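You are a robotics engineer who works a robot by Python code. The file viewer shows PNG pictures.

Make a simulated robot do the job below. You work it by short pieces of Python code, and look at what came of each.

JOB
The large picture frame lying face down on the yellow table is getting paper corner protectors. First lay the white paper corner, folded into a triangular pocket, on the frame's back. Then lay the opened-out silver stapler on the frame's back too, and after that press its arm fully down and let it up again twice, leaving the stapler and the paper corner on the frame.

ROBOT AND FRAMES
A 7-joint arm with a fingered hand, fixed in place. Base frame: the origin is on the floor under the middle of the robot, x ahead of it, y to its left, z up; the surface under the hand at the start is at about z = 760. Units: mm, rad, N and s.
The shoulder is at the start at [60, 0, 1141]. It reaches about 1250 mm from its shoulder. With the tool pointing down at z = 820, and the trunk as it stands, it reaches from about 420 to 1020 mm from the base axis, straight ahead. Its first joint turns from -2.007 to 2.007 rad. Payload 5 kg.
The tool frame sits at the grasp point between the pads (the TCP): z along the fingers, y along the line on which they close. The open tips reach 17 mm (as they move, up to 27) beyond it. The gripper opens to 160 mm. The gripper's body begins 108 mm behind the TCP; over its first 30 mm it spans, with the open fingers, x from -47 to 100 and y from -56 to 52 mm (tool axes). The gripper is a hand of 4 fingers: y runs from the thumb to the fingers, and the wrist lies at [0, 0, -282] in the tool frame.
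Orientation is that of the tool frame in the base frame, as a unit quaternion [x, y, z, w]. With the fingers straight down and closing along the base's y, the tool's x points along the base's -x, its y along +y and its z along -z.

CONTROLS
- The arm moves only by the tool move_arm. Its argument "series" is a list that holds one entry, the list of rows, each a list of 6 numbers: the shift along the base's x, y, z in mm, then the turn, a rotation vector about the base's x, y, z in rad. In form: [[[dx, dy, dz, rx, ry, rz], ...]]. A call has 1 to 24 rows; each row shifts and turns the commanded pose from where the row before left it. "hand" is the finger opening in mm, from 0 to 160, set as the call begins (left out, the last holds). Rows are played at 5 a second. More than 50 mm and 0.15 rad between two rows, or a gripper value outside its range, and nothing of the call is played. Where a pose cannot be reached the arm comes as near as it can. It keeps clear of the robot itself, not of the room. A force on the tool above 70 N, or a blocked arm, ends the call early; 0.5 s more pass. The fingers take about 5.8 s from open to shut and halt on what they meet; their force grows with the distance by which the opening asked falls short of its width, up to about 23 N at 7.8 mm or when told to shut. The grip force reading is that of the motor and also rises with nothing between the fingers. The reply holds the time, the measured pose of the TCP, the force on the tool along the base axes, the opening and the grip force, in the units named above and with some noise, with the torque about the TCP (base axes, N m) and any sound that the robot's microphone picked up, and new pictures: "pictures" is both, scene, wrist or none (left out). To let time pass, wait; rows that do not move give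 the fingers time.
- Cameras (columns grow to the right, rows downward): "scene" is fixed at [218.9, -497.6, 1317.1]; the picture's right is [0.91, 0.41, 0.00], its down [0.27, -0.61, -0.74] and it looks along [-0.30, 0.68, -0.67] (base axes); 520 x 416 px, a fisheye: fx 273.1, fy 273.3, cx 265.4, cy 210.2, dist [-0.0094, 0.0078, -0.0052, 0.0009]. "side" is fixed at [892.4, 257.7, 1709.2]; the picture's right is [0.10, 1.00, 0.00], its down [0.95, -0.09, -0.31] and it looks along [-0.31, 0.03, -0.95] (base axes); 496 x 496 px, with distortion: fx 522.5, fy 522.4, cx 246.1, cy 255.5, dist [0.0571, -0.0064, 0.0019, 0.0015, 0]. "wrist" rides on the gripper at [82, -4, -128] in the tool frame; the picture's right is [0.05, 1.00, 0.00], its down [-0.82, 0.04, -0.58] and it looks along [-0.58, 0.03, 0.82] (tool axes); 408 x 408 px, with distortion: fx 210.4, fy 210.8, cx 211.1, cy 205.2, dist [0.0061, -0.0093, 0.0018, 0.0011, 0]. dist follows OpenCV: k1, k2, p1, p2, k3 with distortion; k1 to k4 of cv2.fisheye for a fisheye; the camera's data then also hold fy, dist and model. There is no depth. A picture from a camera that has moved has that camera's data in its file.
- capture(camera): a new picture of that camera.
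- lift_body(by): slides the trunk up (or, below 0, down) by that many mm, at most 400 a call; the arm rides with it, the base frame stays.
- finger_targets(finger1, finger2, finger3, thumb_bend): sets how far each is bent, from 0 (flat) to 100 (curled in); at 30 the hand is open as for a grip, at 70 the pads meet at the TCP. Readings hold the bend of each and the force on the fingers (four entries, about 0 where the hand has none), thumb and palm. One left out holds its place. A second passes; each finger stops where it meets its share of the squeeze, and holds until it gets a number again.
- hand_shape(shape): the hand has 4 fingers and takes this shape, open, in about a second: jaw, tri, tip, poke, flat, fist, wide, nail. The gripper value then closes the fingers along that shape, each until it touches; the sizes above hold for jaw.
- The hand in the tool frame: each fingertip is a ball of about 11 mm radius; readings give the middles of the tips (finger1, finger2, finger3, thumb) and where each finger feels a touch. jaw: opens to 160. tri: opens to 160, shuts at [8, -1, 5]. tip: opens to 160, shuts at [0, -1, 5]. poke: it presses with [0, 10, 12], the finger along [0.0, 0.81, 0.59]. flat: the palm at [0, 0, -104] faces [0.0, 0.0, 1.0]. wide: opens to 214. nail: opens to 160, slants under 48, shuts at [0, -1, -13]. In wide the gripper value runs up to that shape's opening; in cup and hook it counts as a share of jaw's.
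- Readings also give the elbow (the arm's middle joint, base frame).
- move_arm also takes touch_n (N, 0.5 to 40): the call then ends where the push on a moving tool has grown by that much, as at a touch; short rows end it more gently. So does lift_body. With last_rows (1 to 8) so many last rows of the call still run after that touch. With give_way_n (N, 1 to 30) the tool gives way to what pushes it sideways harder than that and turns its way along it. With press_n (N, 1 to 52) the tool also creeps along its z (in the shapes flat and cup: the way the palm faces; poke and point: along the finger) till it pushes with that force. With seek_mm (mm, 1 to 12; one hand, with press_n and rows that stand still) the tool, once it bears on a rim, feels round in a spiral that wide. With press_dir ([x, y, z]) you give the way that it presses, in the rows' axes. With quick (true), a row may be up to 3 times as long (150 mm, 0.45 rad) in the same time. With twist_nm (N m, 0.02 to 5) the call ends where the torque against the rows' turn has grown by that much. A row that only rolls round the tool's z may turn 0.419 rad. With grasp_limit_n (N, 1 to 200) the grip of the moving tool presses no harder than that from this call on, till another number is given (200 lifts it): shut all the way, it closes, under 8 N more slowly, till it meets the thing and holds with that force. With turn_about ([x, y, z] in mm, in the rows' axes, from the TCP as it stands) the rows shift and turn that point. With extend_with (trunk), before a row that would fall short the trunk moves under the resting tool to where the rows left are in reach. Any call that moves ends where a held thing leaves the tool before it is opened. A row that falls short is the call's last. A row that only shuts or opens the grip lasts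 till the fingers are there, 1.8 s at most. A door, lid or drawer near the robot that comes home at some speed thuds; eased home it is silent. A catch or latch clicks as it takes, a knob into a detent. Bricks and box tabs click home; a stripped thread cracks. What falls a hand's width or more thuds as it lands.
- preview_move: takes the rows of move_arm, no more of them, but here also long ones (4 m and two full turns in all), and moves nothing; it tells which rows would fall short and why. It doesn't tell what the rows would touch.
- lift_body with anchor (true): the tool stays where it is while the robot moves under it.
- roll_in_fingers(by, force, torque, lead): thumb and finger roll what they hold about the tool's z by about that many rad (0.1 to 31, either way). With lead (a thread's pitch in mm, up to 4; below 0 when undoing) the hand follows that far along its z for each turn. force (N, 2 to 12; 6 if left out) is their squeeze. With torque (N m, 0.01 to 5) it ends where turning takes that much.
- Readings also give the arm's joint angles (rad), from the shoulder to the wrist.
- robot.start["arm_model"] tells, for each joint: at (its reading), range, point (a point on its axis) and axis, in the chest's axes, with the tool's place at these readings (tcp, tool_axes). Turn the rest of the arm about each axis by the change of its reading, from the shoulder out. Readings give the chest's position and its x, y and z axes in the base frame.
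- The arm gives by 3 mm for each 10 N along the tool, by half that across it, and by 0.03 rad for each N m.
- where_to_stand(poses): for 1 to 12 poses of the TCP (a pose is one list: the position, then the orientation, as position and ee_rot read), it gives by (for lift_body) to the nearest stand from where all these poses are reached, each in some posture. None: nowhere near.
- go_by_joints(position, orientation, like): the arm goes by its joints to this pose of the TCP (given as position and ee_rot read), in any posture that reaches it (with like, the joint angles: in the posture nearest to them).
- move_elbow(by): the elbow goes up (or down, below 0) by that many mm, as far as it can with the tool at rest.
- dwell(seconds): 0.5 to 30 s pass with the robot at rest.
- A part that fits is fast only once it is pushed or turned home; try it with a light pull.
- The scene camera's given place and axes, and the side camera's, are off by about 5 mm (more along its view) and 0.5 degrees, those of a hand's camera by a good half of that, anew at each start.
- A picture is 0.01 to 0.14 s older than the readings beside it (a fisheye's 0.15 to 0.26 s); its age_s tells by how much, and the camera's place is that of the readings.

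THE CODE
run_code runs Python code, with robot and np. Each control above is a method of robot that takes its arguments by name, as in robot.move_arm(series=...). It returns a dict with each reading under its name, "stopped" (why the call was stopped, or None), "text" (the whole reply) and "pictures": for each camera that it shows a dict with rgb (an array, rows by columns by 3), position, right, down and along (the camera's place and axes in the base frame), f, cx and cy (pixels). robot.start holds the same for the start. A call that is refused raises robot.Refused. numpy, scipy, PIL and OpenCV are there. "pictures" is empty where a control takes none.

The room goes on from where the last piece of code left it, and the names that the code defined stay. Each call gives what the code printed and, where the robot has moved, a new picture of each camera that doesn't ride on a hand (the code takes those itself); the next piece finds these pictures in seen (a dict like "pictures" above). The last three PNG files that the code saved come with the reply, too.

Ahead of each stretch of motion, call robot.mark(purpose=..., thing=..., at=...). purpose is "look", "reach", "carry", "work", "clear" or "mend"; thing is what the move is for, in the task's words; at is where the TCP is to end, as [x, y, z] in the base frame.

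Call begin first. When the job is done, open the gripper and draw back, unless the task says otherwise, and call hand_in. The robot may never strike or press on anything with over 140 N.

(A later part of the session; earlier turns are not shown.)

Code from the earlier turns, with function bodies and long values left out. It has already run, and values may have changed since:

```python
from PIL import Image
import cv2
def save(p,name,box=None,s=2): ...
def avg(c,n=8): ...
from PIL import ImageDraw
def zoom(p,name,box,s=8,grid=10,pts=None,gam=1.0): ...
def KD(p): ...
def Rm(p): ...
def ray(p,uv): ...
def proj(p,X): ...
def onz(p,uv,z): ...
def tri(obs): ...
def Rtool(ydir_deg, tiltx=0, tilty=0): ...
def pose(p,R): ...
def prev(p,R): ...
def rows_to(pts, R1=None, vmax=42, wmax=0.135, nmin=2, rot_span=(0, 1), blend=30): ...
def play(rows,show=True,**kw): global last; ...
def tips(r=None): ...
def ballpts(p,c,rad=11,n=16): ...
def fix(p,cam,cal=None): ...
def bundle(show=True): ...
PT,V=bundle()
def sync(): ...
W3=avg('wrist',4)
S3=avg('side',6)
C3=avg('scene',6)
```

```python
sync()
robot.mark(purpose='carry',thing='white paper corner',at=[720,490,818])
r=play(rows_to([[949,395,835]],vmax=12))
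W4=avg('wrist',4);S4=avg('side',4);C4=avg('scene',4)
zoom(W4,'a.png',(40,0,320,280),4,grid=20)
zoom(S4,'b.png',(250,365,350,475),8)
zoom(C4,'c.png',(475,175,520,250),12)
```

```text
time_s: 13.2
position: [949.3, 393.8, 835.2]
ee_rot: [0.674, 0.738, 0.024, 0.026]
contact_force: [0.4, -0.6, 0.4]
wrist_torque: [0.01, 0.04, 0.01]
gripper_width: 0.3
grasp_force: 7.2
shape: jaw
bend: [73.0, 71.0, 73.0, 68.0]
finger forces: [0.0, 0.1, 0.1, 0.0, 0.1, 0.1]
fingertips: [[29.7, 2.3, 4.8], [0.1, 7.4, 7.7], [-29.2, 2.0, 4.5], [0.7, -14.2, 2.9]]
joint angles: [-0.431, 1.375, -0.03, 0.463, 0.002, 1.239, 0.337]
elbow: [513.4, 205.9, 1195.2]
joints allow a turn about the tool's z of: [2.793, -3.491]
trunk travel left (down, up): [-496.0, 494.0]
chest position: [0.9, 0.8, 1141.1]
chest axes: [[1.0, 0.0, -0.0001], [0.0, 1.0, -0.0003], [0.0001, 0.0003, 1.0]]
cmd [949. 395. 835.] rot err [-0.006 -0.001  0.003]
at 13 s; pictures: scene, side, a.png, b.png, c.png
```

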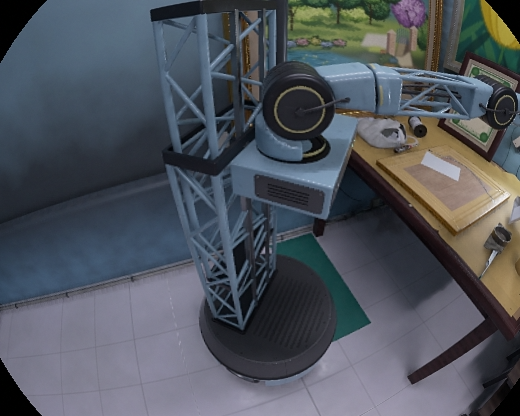

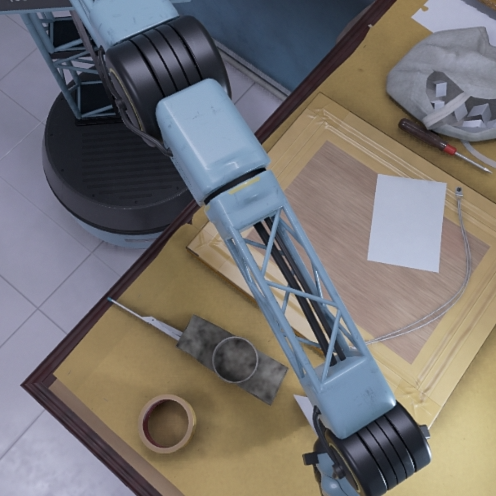

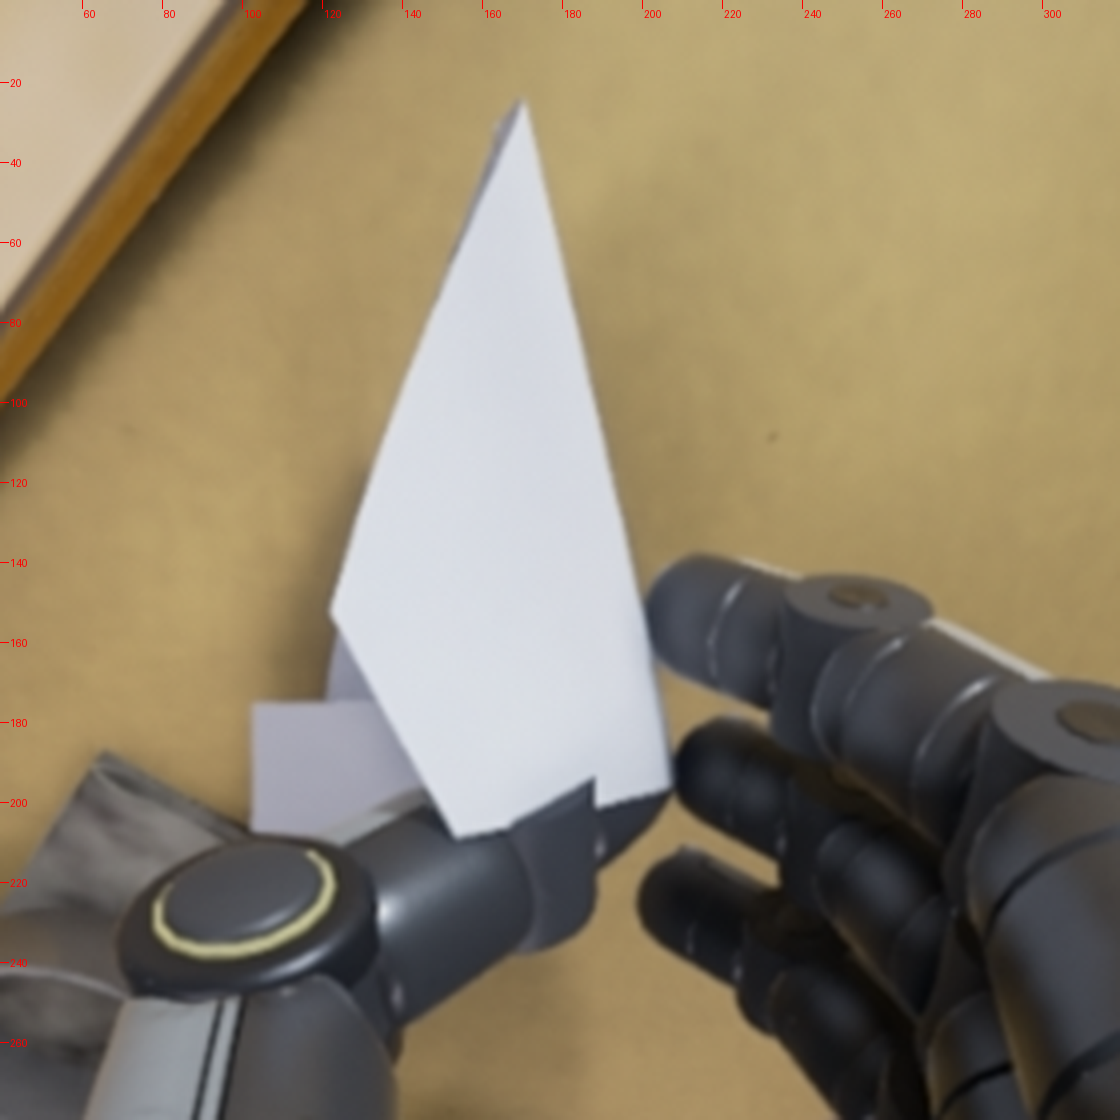

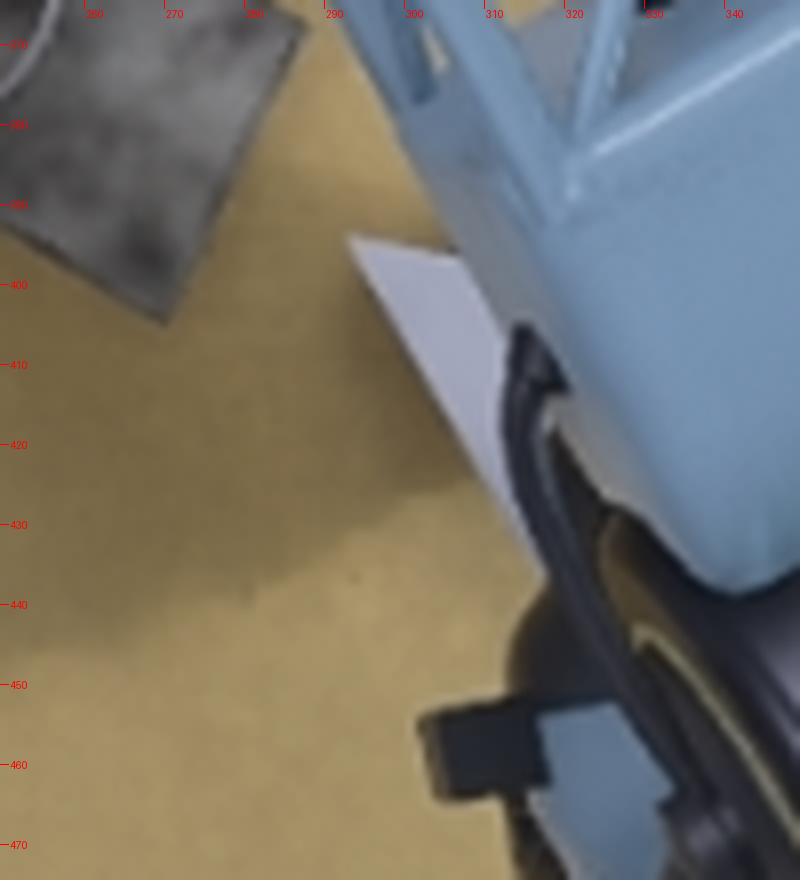

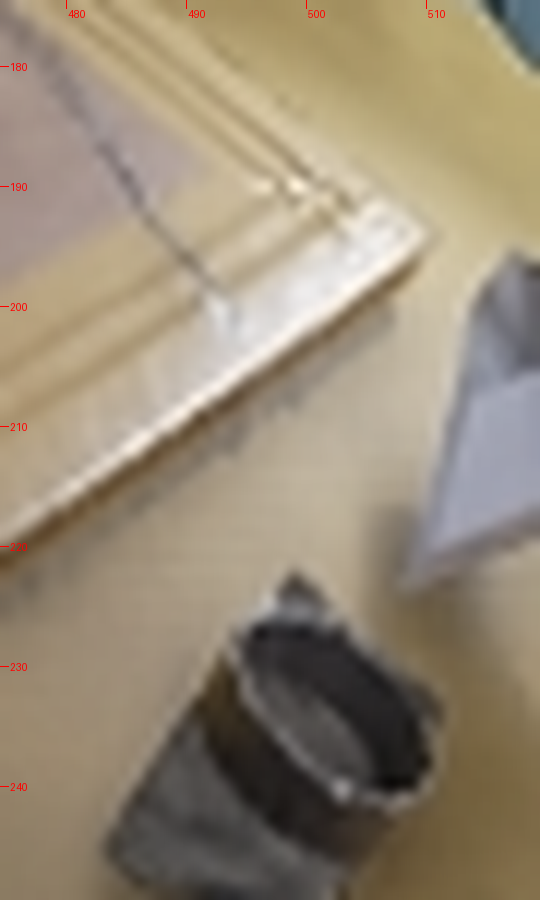

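```python
r=play(rows_to([[940,398,935],[760,470,935],[722,485,905]],Rtool(5,0),vmax=28,blend=50))
W5=avg('wrist',4);S5=avg('side',4);C5=avg('scene',4)
zoom(W5,'a.png',(40,0,320,280),4,grid=20)
zoom(S5,'b.png',(280,220,450,390),5)
zoom(C5,'c.png',(440,120,520,220),10)
```

```text
time_s: 16.7
position: [720.8, 483.8, 904.3]
ee_rot: [0.676, 0.737, 0.0, 0.0]
contact_force: [0.9, -1.3, -0.6]
wrist_torque: [0.05, 0.0, 0.0]
gripper_width: 0.3
grasp_force: 7.6
shape: jaw
bend: [73.0, 71.0, 73.0, 68.0]
finger forces: [0.0, 0.0, 0.1, 0.1, 0.1, 0.0]
fingertips: [[29.7, 2.3, 4.8], [0.1, 7.4, 7.7], [-29.2, 2.0, 4.5], [0.7, -14.2, 2.9]]
joint angles: [-0.639, 0.901, -0.014, 1.286, 0.014, 0.953, 0.534]
elbow: [396.3, 246.5, 1415.8]
joints allow a turn about the tool's z of: [2.967, -4.014]
trunk travel left (down, up): [-496.0, 494.0]
chest position: [1.0, 0.9, 1141.1]
chest axes: [[1.0, 0.0, -0.0002], [0.0, 1.0, -0.0003], [0.0002, 0.0003, 1.0]]
cmd [722. 485. 905.] rot err [-0.    -0.    -0.001]
at 18 s; pictures: scene, side, a.png, b.png, c.png
```

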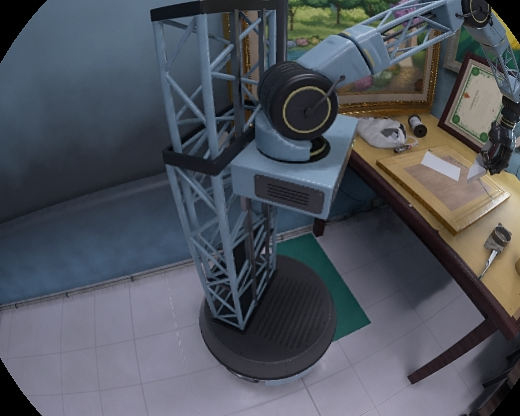

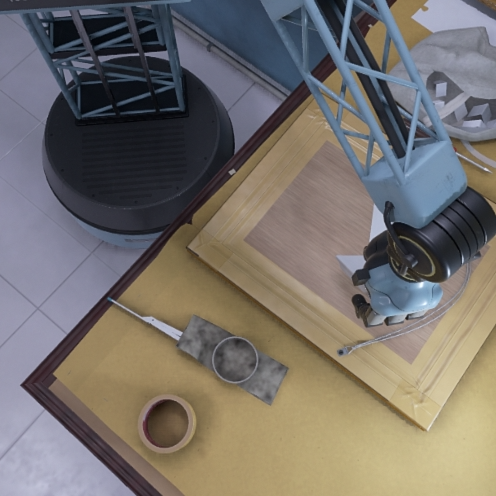

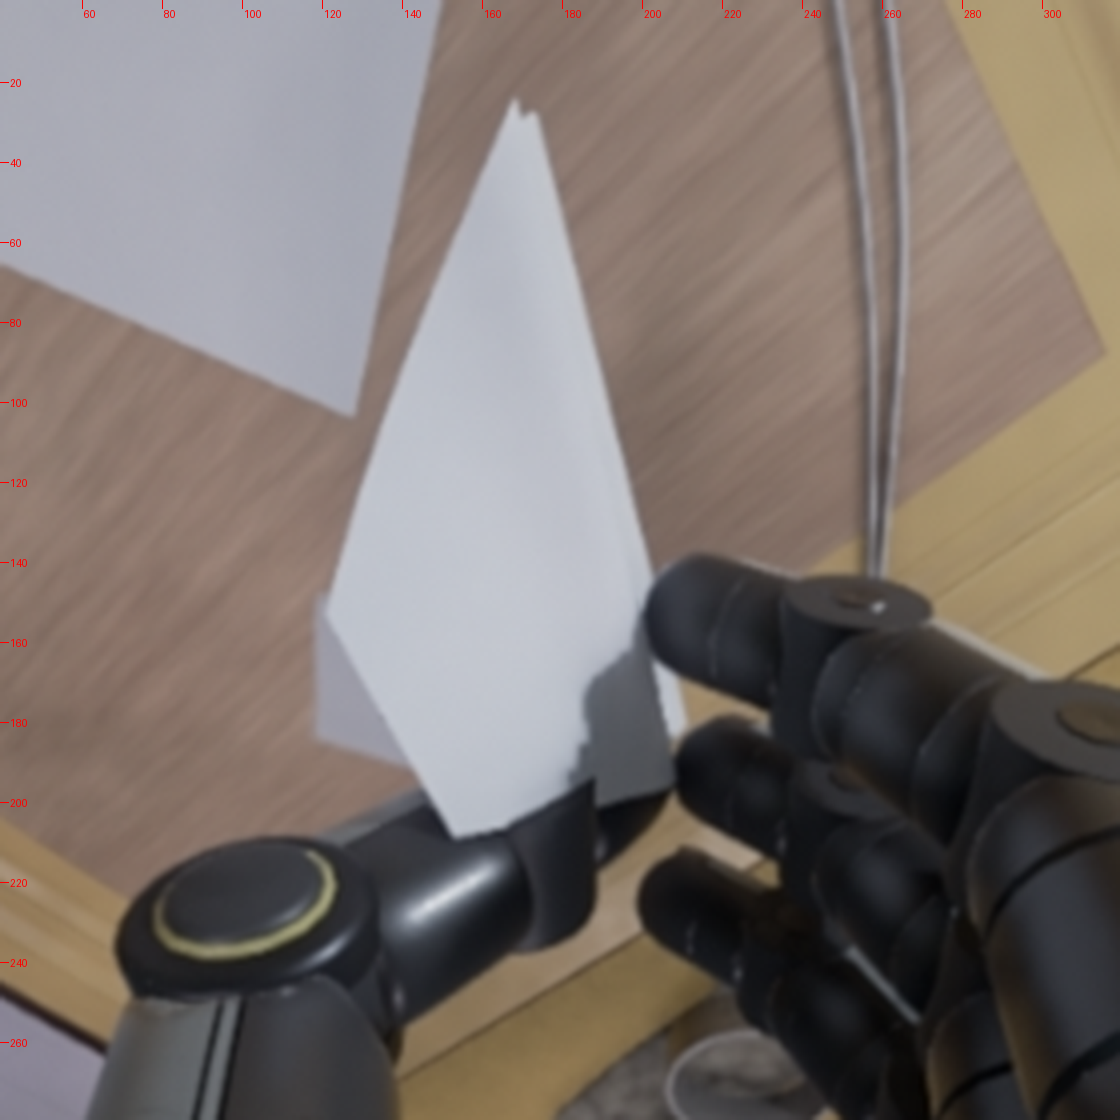

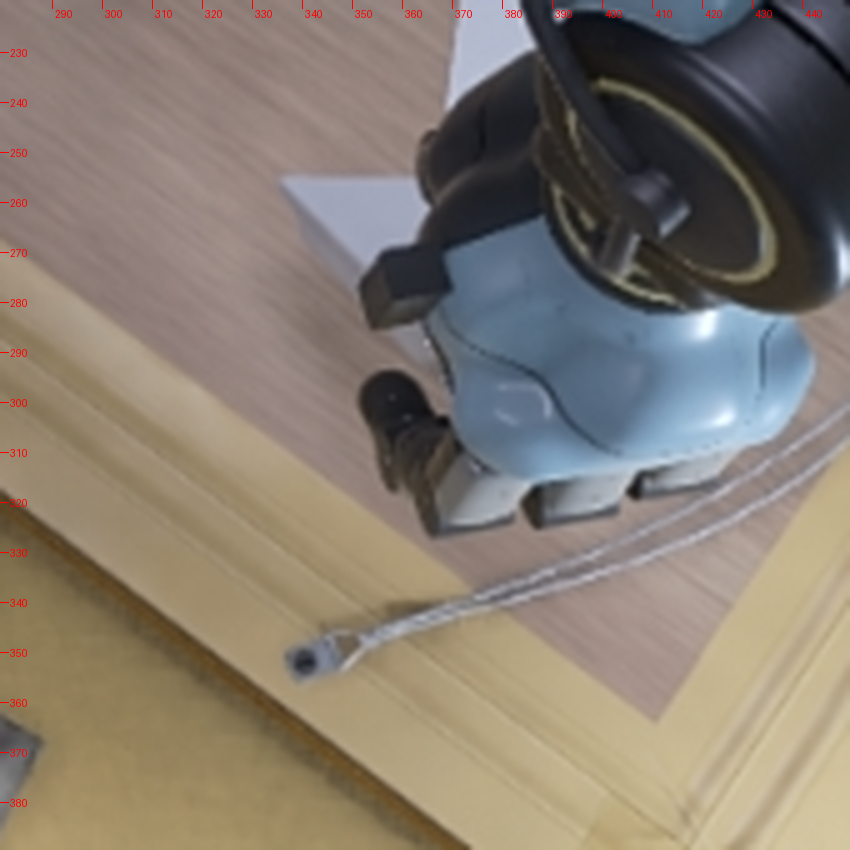

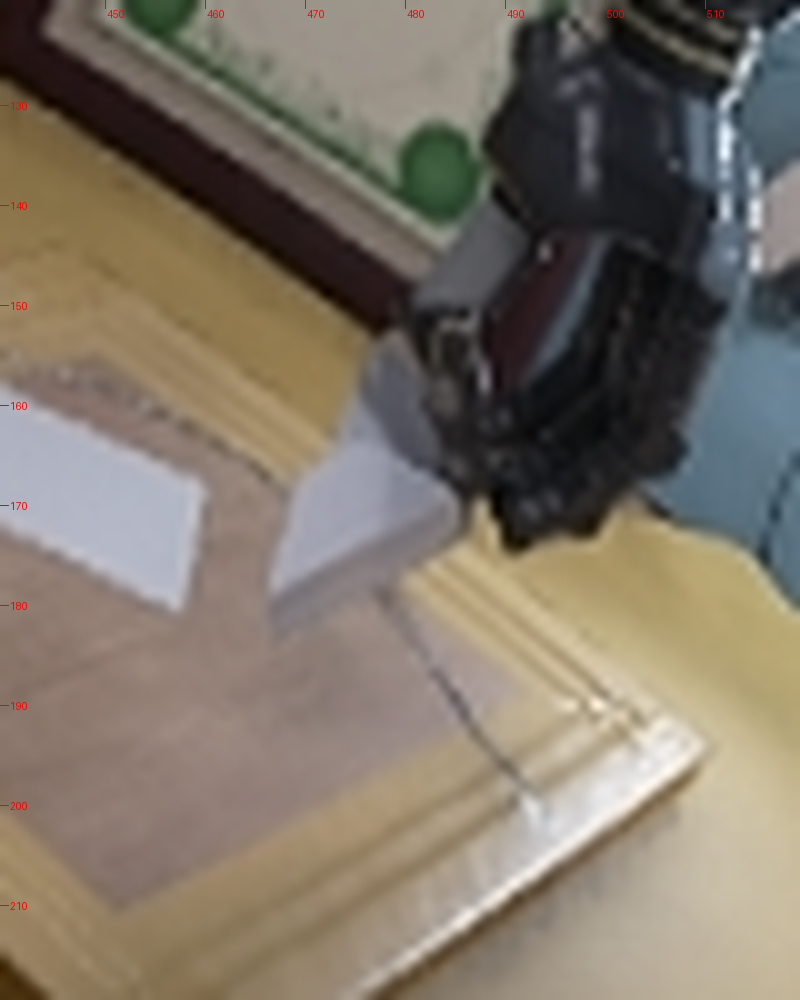

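```python
print(tri([(fix(S5,'side'),(335.5,255)),(fix(C5,'scene'),(466.5,179))]))
sync()
robot.mark(purpose='carry',thing='white paper corner',at=[740,492,818])
r=play(rows_to([[723,485,878],[740,492,818]],vmax=14))
W6=avg('wrist',4);S6=avg('side',4);C6=avg('scene',4)
zoom(W6,'a.png',(40,0,320,280),4,grid=20)
zoom(S6,'b.png',(280,220,450,390),5)
zoom(C6,'c.png',(440,130,520,220),10)
```

```text
(array([631.1, 442.7, 841. ]), [0.9, 0.9])
time_s: 20.2
position: [740.4, 493.4, 818.5]
ee_rot: [0.676, 0.737, 0.0, 0.0]
contact_force: [0.1, 0.0, -0.3]
wrist_torque: [0.04, 0.02, 0.02]
gripper_width: 0.3
grasp_force: 8.1
shape: jaw
bend: [73.0, 71.0, 73.0, 68.0]
finger forces: [0.0, 0.1, 0.0, 0.1, 0.1, 0.1]
fingertips: [[29.7, 2.3, 4.8], [0.1, 7.4, 7.7], [-29.2, 2.0, 4.5], [0.7, -14.2, 2.9]]
joint angles: [-0.632, 1.045, -0.012, 1.203, 0.016, 0.894, 0.529]
elbow: [427.9, 263.8, 1356.2]
joints allow a turn about the tool's z of: [2.967, -4.014]
trunk travel left (down, up): [-496.0, 494.0]
chest position: [0.8, 0.8, 1141.1]
chest axes: [[1.0, 0.0, 0.0], [0.0, 1.0, -0.0002], [0.0, 0.0002, 1.0]]
cmd [740. 492. 818.] rot err [-0.    -0.    -0.001]
at 20 s; pictures: scene, side, a.png, b.png, c.png
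```

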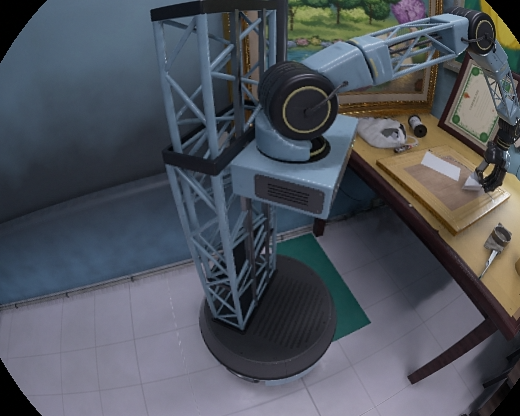

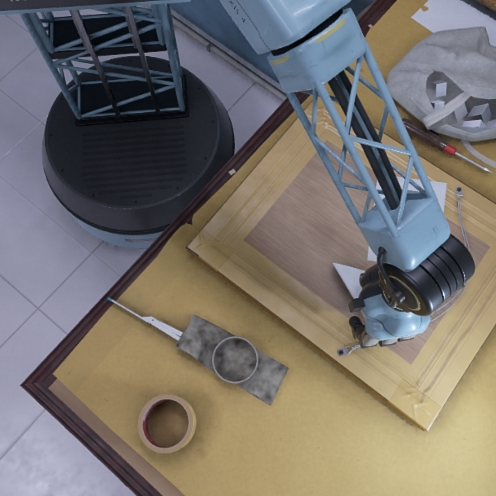

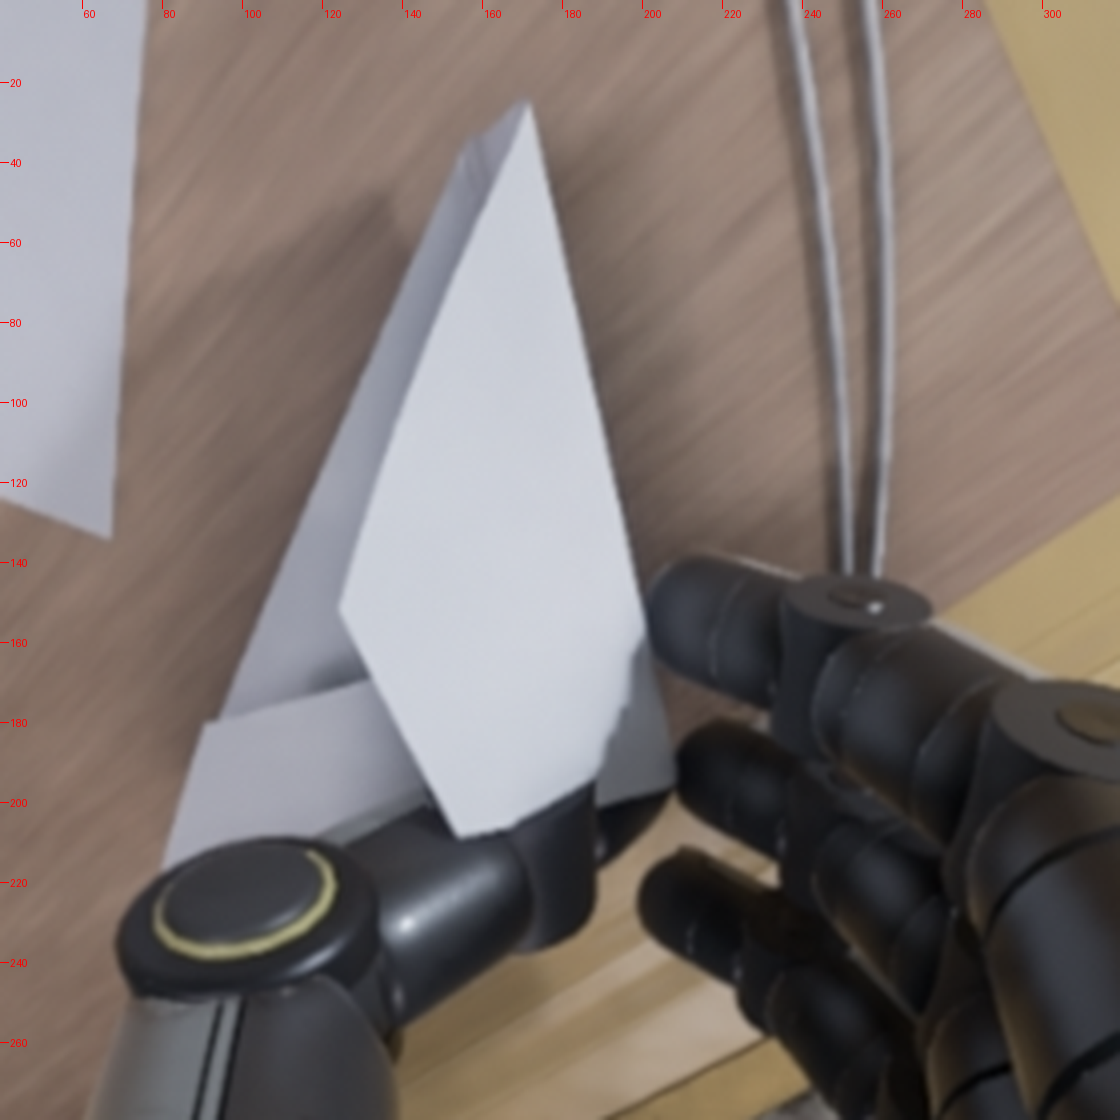

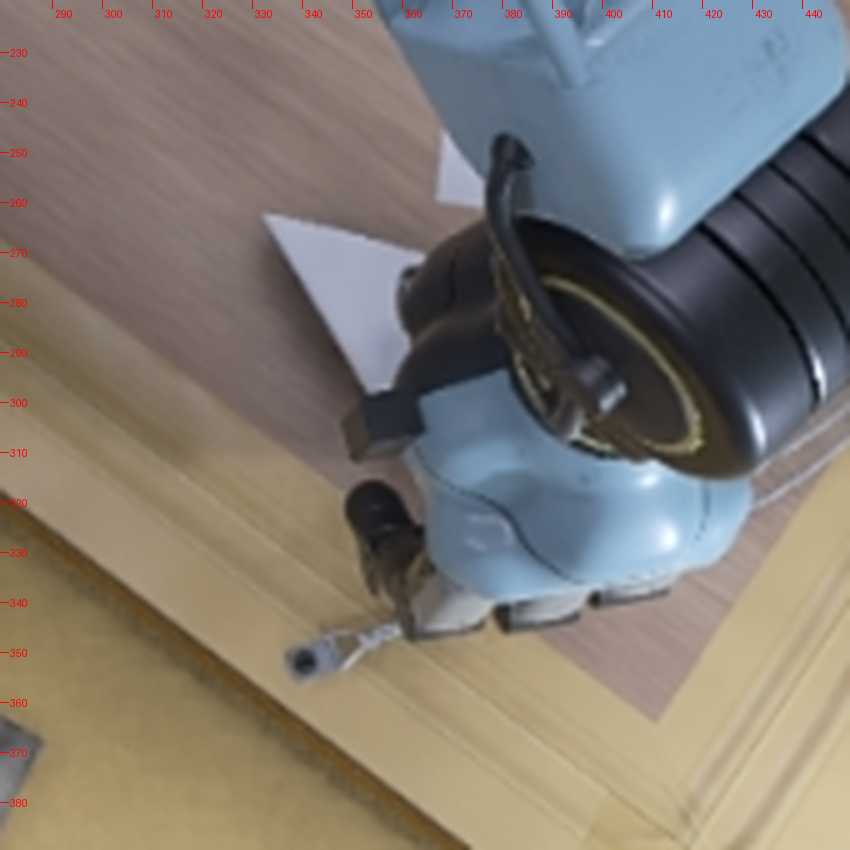

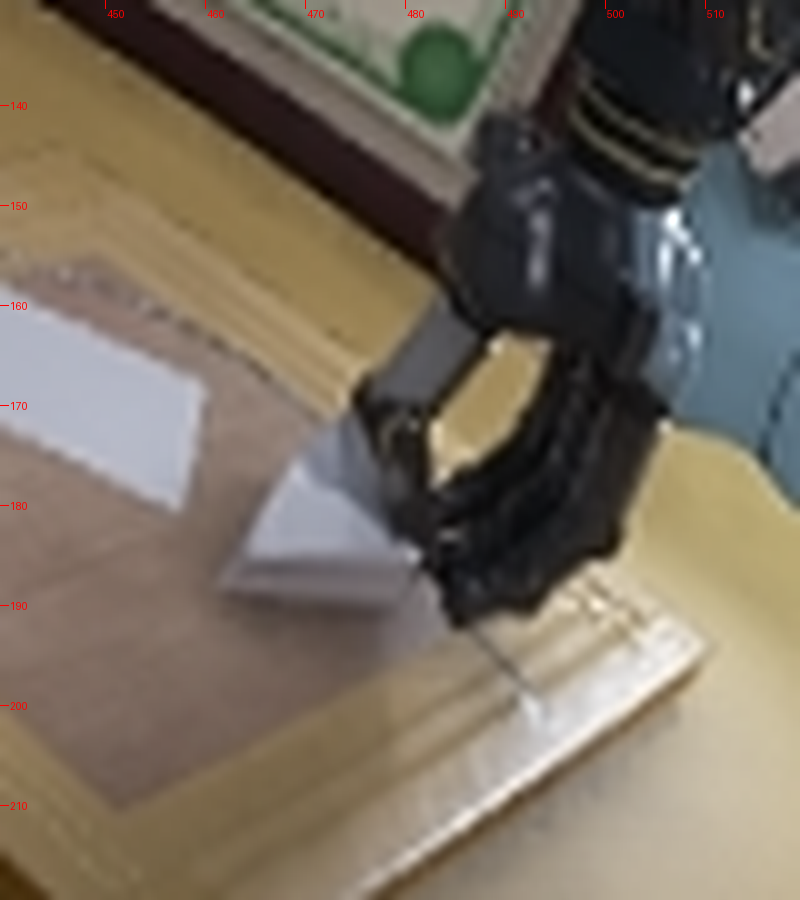

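```python
robot.mark(purpose='clear',thing='white paper corner',at=[740,488,832])
rows=[[0]*6]*4+[[0,-0.35,0.9,0,0,0]]*15
r=play(rows,hand=115)
W6=avg('wrist',4);S6=avg('side',4);C6=avg('scene',4)
zoom(W6,'a.png',(20,0,320,280),3.6,grid=20)
zoom(S6,'b.png',(280,200,450,370),5)
zoom(C6,'c.png',(440,130,520,220),10)
```

```text
time_s: 25.3
position: [741.1, 489.5, 832.8]
ee_rot: [0.676, 0.737, 0.0, 0.0]
contact_force: [0.0, -0.4, 0.9]
wrist_torque: [-0.02, 0.01, 0.0]
gripper_width: 113.4
grasp_force: 0.1
shape: jaw
bend: [41.0, 41.0, 41.0, 42.0]
finger forces: [0.0, 0.1, 0.0, 0.0, 0.0, 0.0]
fingertips: [[29.7, 67.6, 6.2], [0.4, 68.3, 6.7], [-30.2, 68.1, 6.2], [0.1, -68.8, 5.9]]
joint angles: [-0.628, 1.025, -0.012, 1.213, 0.016, 0.902, 0.525]
elbow: [425.0, 261.7, 1362.6]
joints allow a turn about the tool's z of: [2.967, -4.014]
trunk travel left (down, up): [-496.0, 494.0]
chest position: [1.0, 0.9, 1141.1]
chest axes: [[1.0, 0.0, -0.0002], [0.0, 1.0, -0.0003], [0.0002, 0.0003, 1.0]]
cmd [740.   486.75 831.5 ] rot err [-0.    -0.    -0.001]
at 25 s; pictures: scene, side, a.png, b.png, c.png
```

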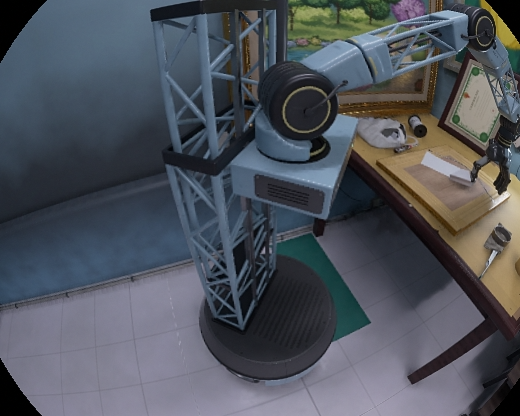

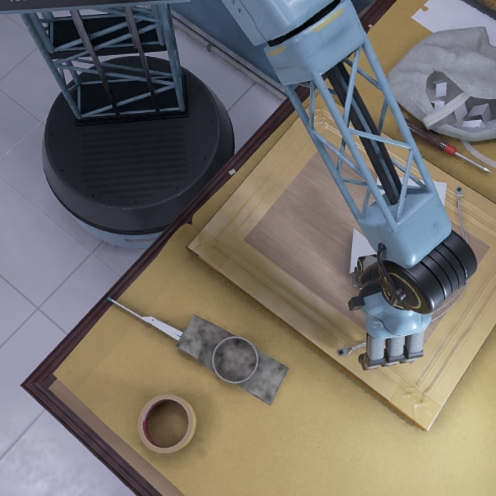

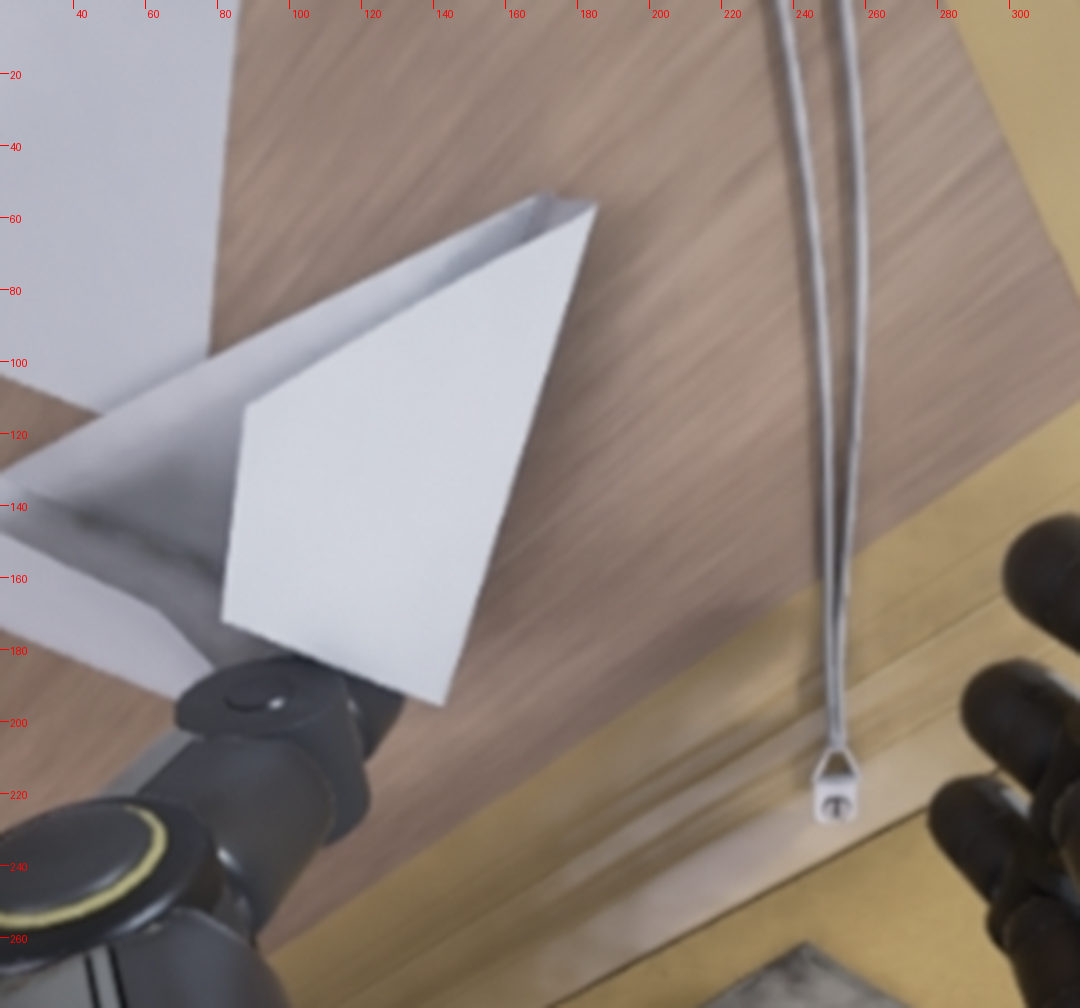

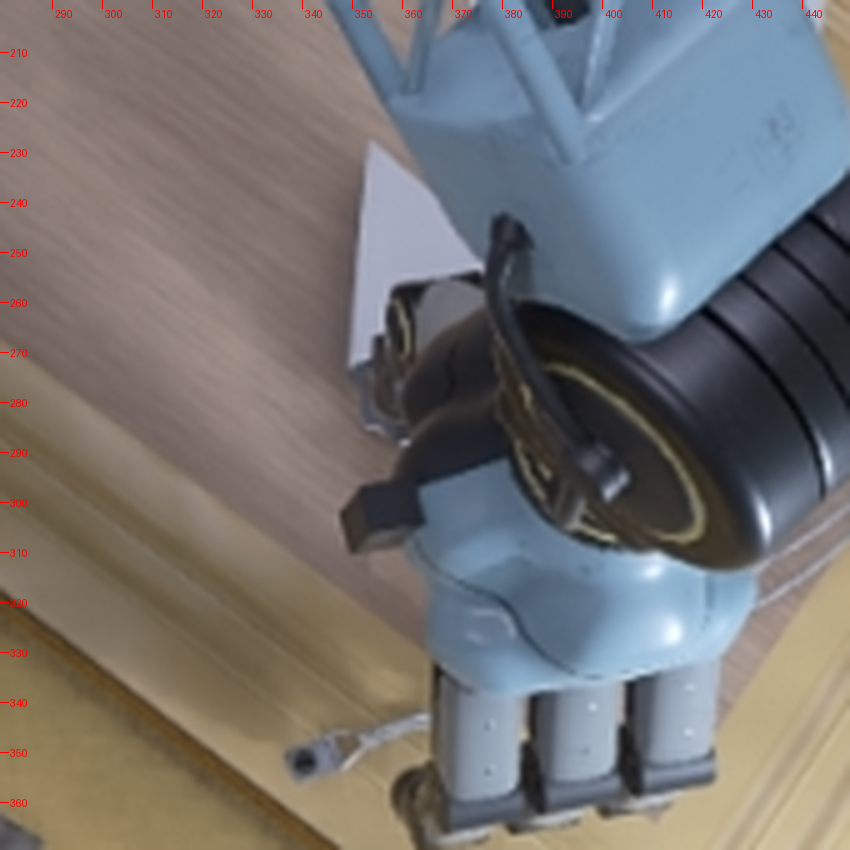

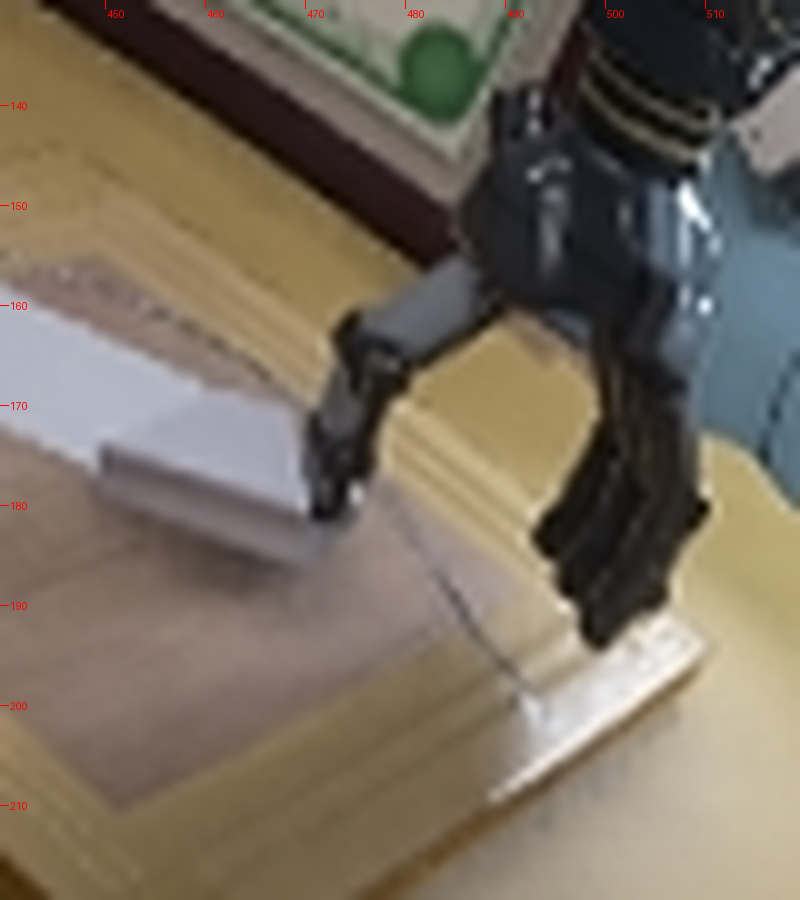

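```python
sync()
robot.mark(purpose='clear',thing='white paper corner',at=[741,445,862])
r=play(rows_to([[741,468,840],[741,445,862]],vmax=9))
W6=avg('wrist',4);S6=avg('side',4);C6=avg('scene',4)
zoom(W6,'a.png',(0,0,300,280),3.6,grid=20)
zoom(S6,'b.png',(280,200,450,370),5)
zoom(C6,'c.png',(440,130,520,220),10)
```

```text
time_s: 27.3
position: [739.0, 443.1, 861.5]
ee_rot: [0.676, 0.737, 0.001, 0.0]
contact_force: [-0.2, 0.0, -0.1]
wrist_torque: [0.01, 0.01, -0.02]
gripper_width: 113.4
grasp_force: 0.0
shape: jaw
bend: [41.0, 41.0, 41.0, 42.0]
finger forces: [0.0, 0.0, 0.0, 0.0, 0.0, 0.0]
fingertips: [[29.7, 67.6, 6.2], [0.4, 68.3, 6.7], [-30.2, 68.1, 6.2], [0.1, -68.8, 5.9]]
joint angles: [-0.583, 0.937, -0.01, 1.323, 0.014, 0.88, 0.48]
elbow: [419.4, 234.7, 1404.8]
joints allow a turn about the tool's z of: [2.967, -4.014]
trunk travel left (down, up): [-496.0, 494.0]
chest position: [0.8, 0.8, 1141.1]
chest axes: [[1.0, 0.0, 0.0], [0.0, 1.0, -0.0003], [0.0, 0.0003, 1.0]]
cmd [741. 445. 862.] rot err [ 0.001 -0.001 -0.001]
at 28 s; pictures: scene, side, a.png, b.png, c.png
```

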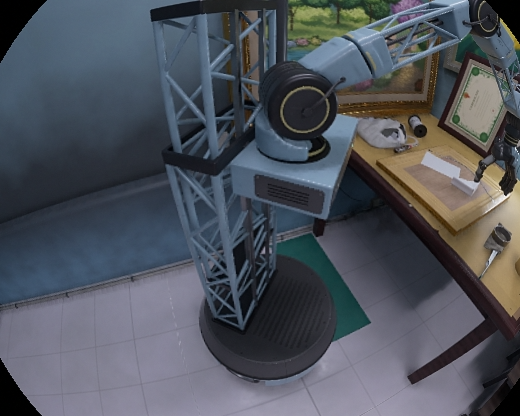

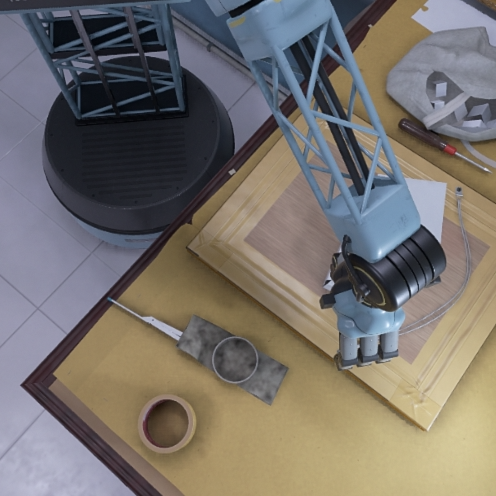

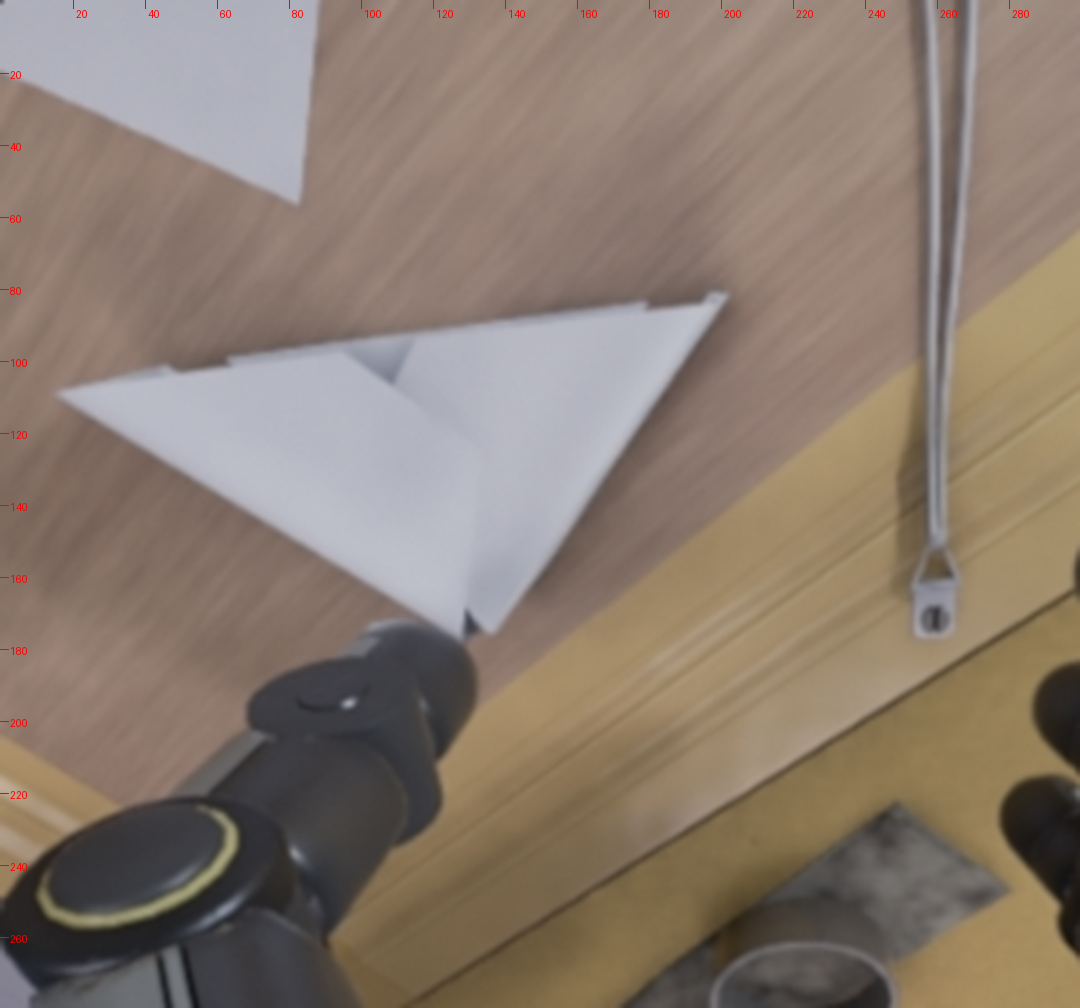

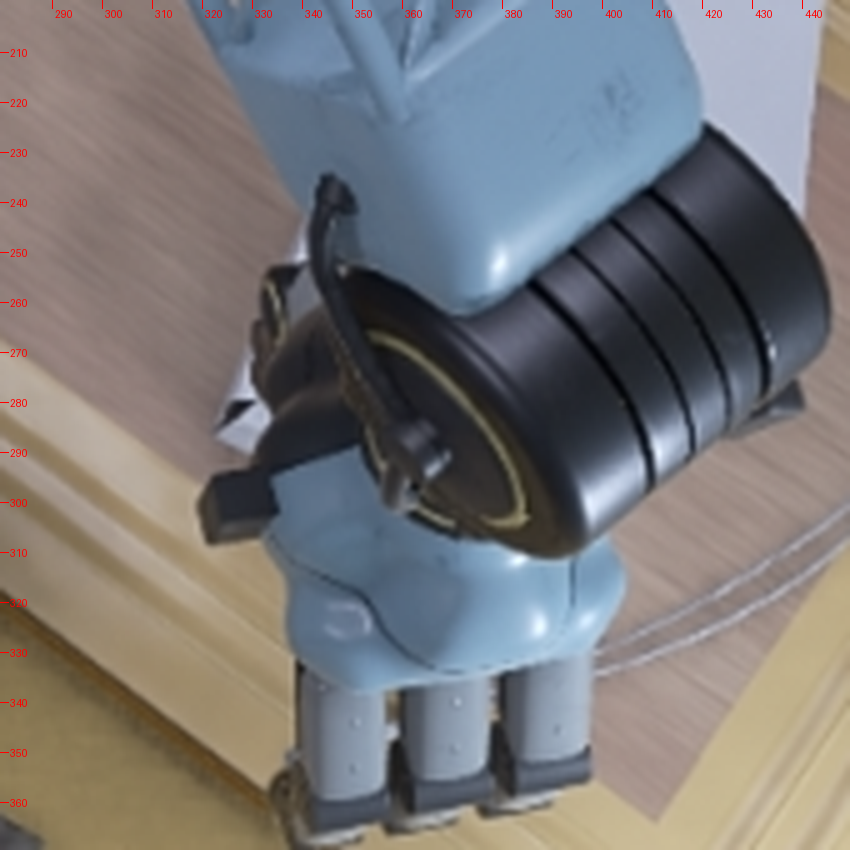

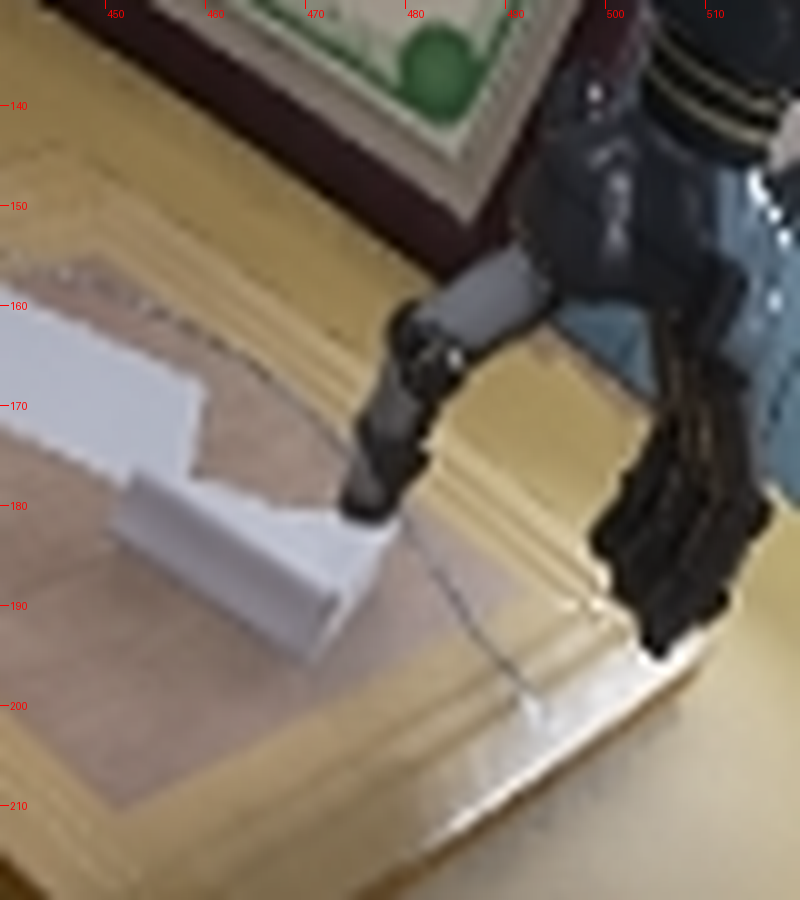

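```python
Wf=fix(W6,'wrist')
print('paper',[onz(Wf,uv,819).round() for uv in [(15,109),(200,82),(132,176)]])
def ortho(p,o,ea,eb,ra,rb,s=5,interp=cv2.INTER_CUBIC,grid=10,pts=None):
    A,B=np.meshgrid(np.arange(ra[0],ra[1],1/s),np.arange(rb[1],rb[0],-1/s))
    X=np.array(o)+A[...,None]*ea+B[...,None]*eb
    uv=proj(p,X.reshape(-1,3)).reshape(A.shape+(2,)).astype(np.float32)
    im=Image.fromarray(cv2.remap(p['rgb'],uv[...,0],uv[...,1],interp)); d=ImageDraw.Draw(im)
    for a in range(int(np.ceil(ra[0]/grid))*grid,int(ra[1]),grid):
        x=(a-ra[0])*s; d.line([(x,0),(x,6)],fill='red'); d.text((x+2,6),str(a),fill='red')
    for b in range(int(np.ceil(rb[0]/grid))*grid,int(rb[1]),grid):
        y=(rb[1]-b)*s; d.line([(0,y),(6,y)],fill='red'); d.text((8,y-5),str(b),fill='red')
    return im
def stack(ims,name):
    o=Image.new('RGB',(max(i.width for i in ims),sum(i.height for i in ims))); y=0
    for i in ims: o.paste(i,(0,y)); y+=i.height
    o.save(name)
az=np.radians(55.0); ea=np.array([np.cos(az),np.sin(az),0]); en=np.array([-np.sin(az),np.cos(az),0]); ez=np.array([0,0,1.])
S7=avg('side',12)
o=PT['pin']
stack([ortho(p,o,ea,en,(-110,110),(-35,35)) for p in (V['S'],fix(S7,'side'),V['W'])],'a.png')
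zoom(W6,'b.png',(120,260,260,360),8)
```

```text
paper [array([589., 473., 819.]), array([723., 509., 819.]), array([671., 429., 819.])]
at 28 s; pictures: a.png, b.png
```

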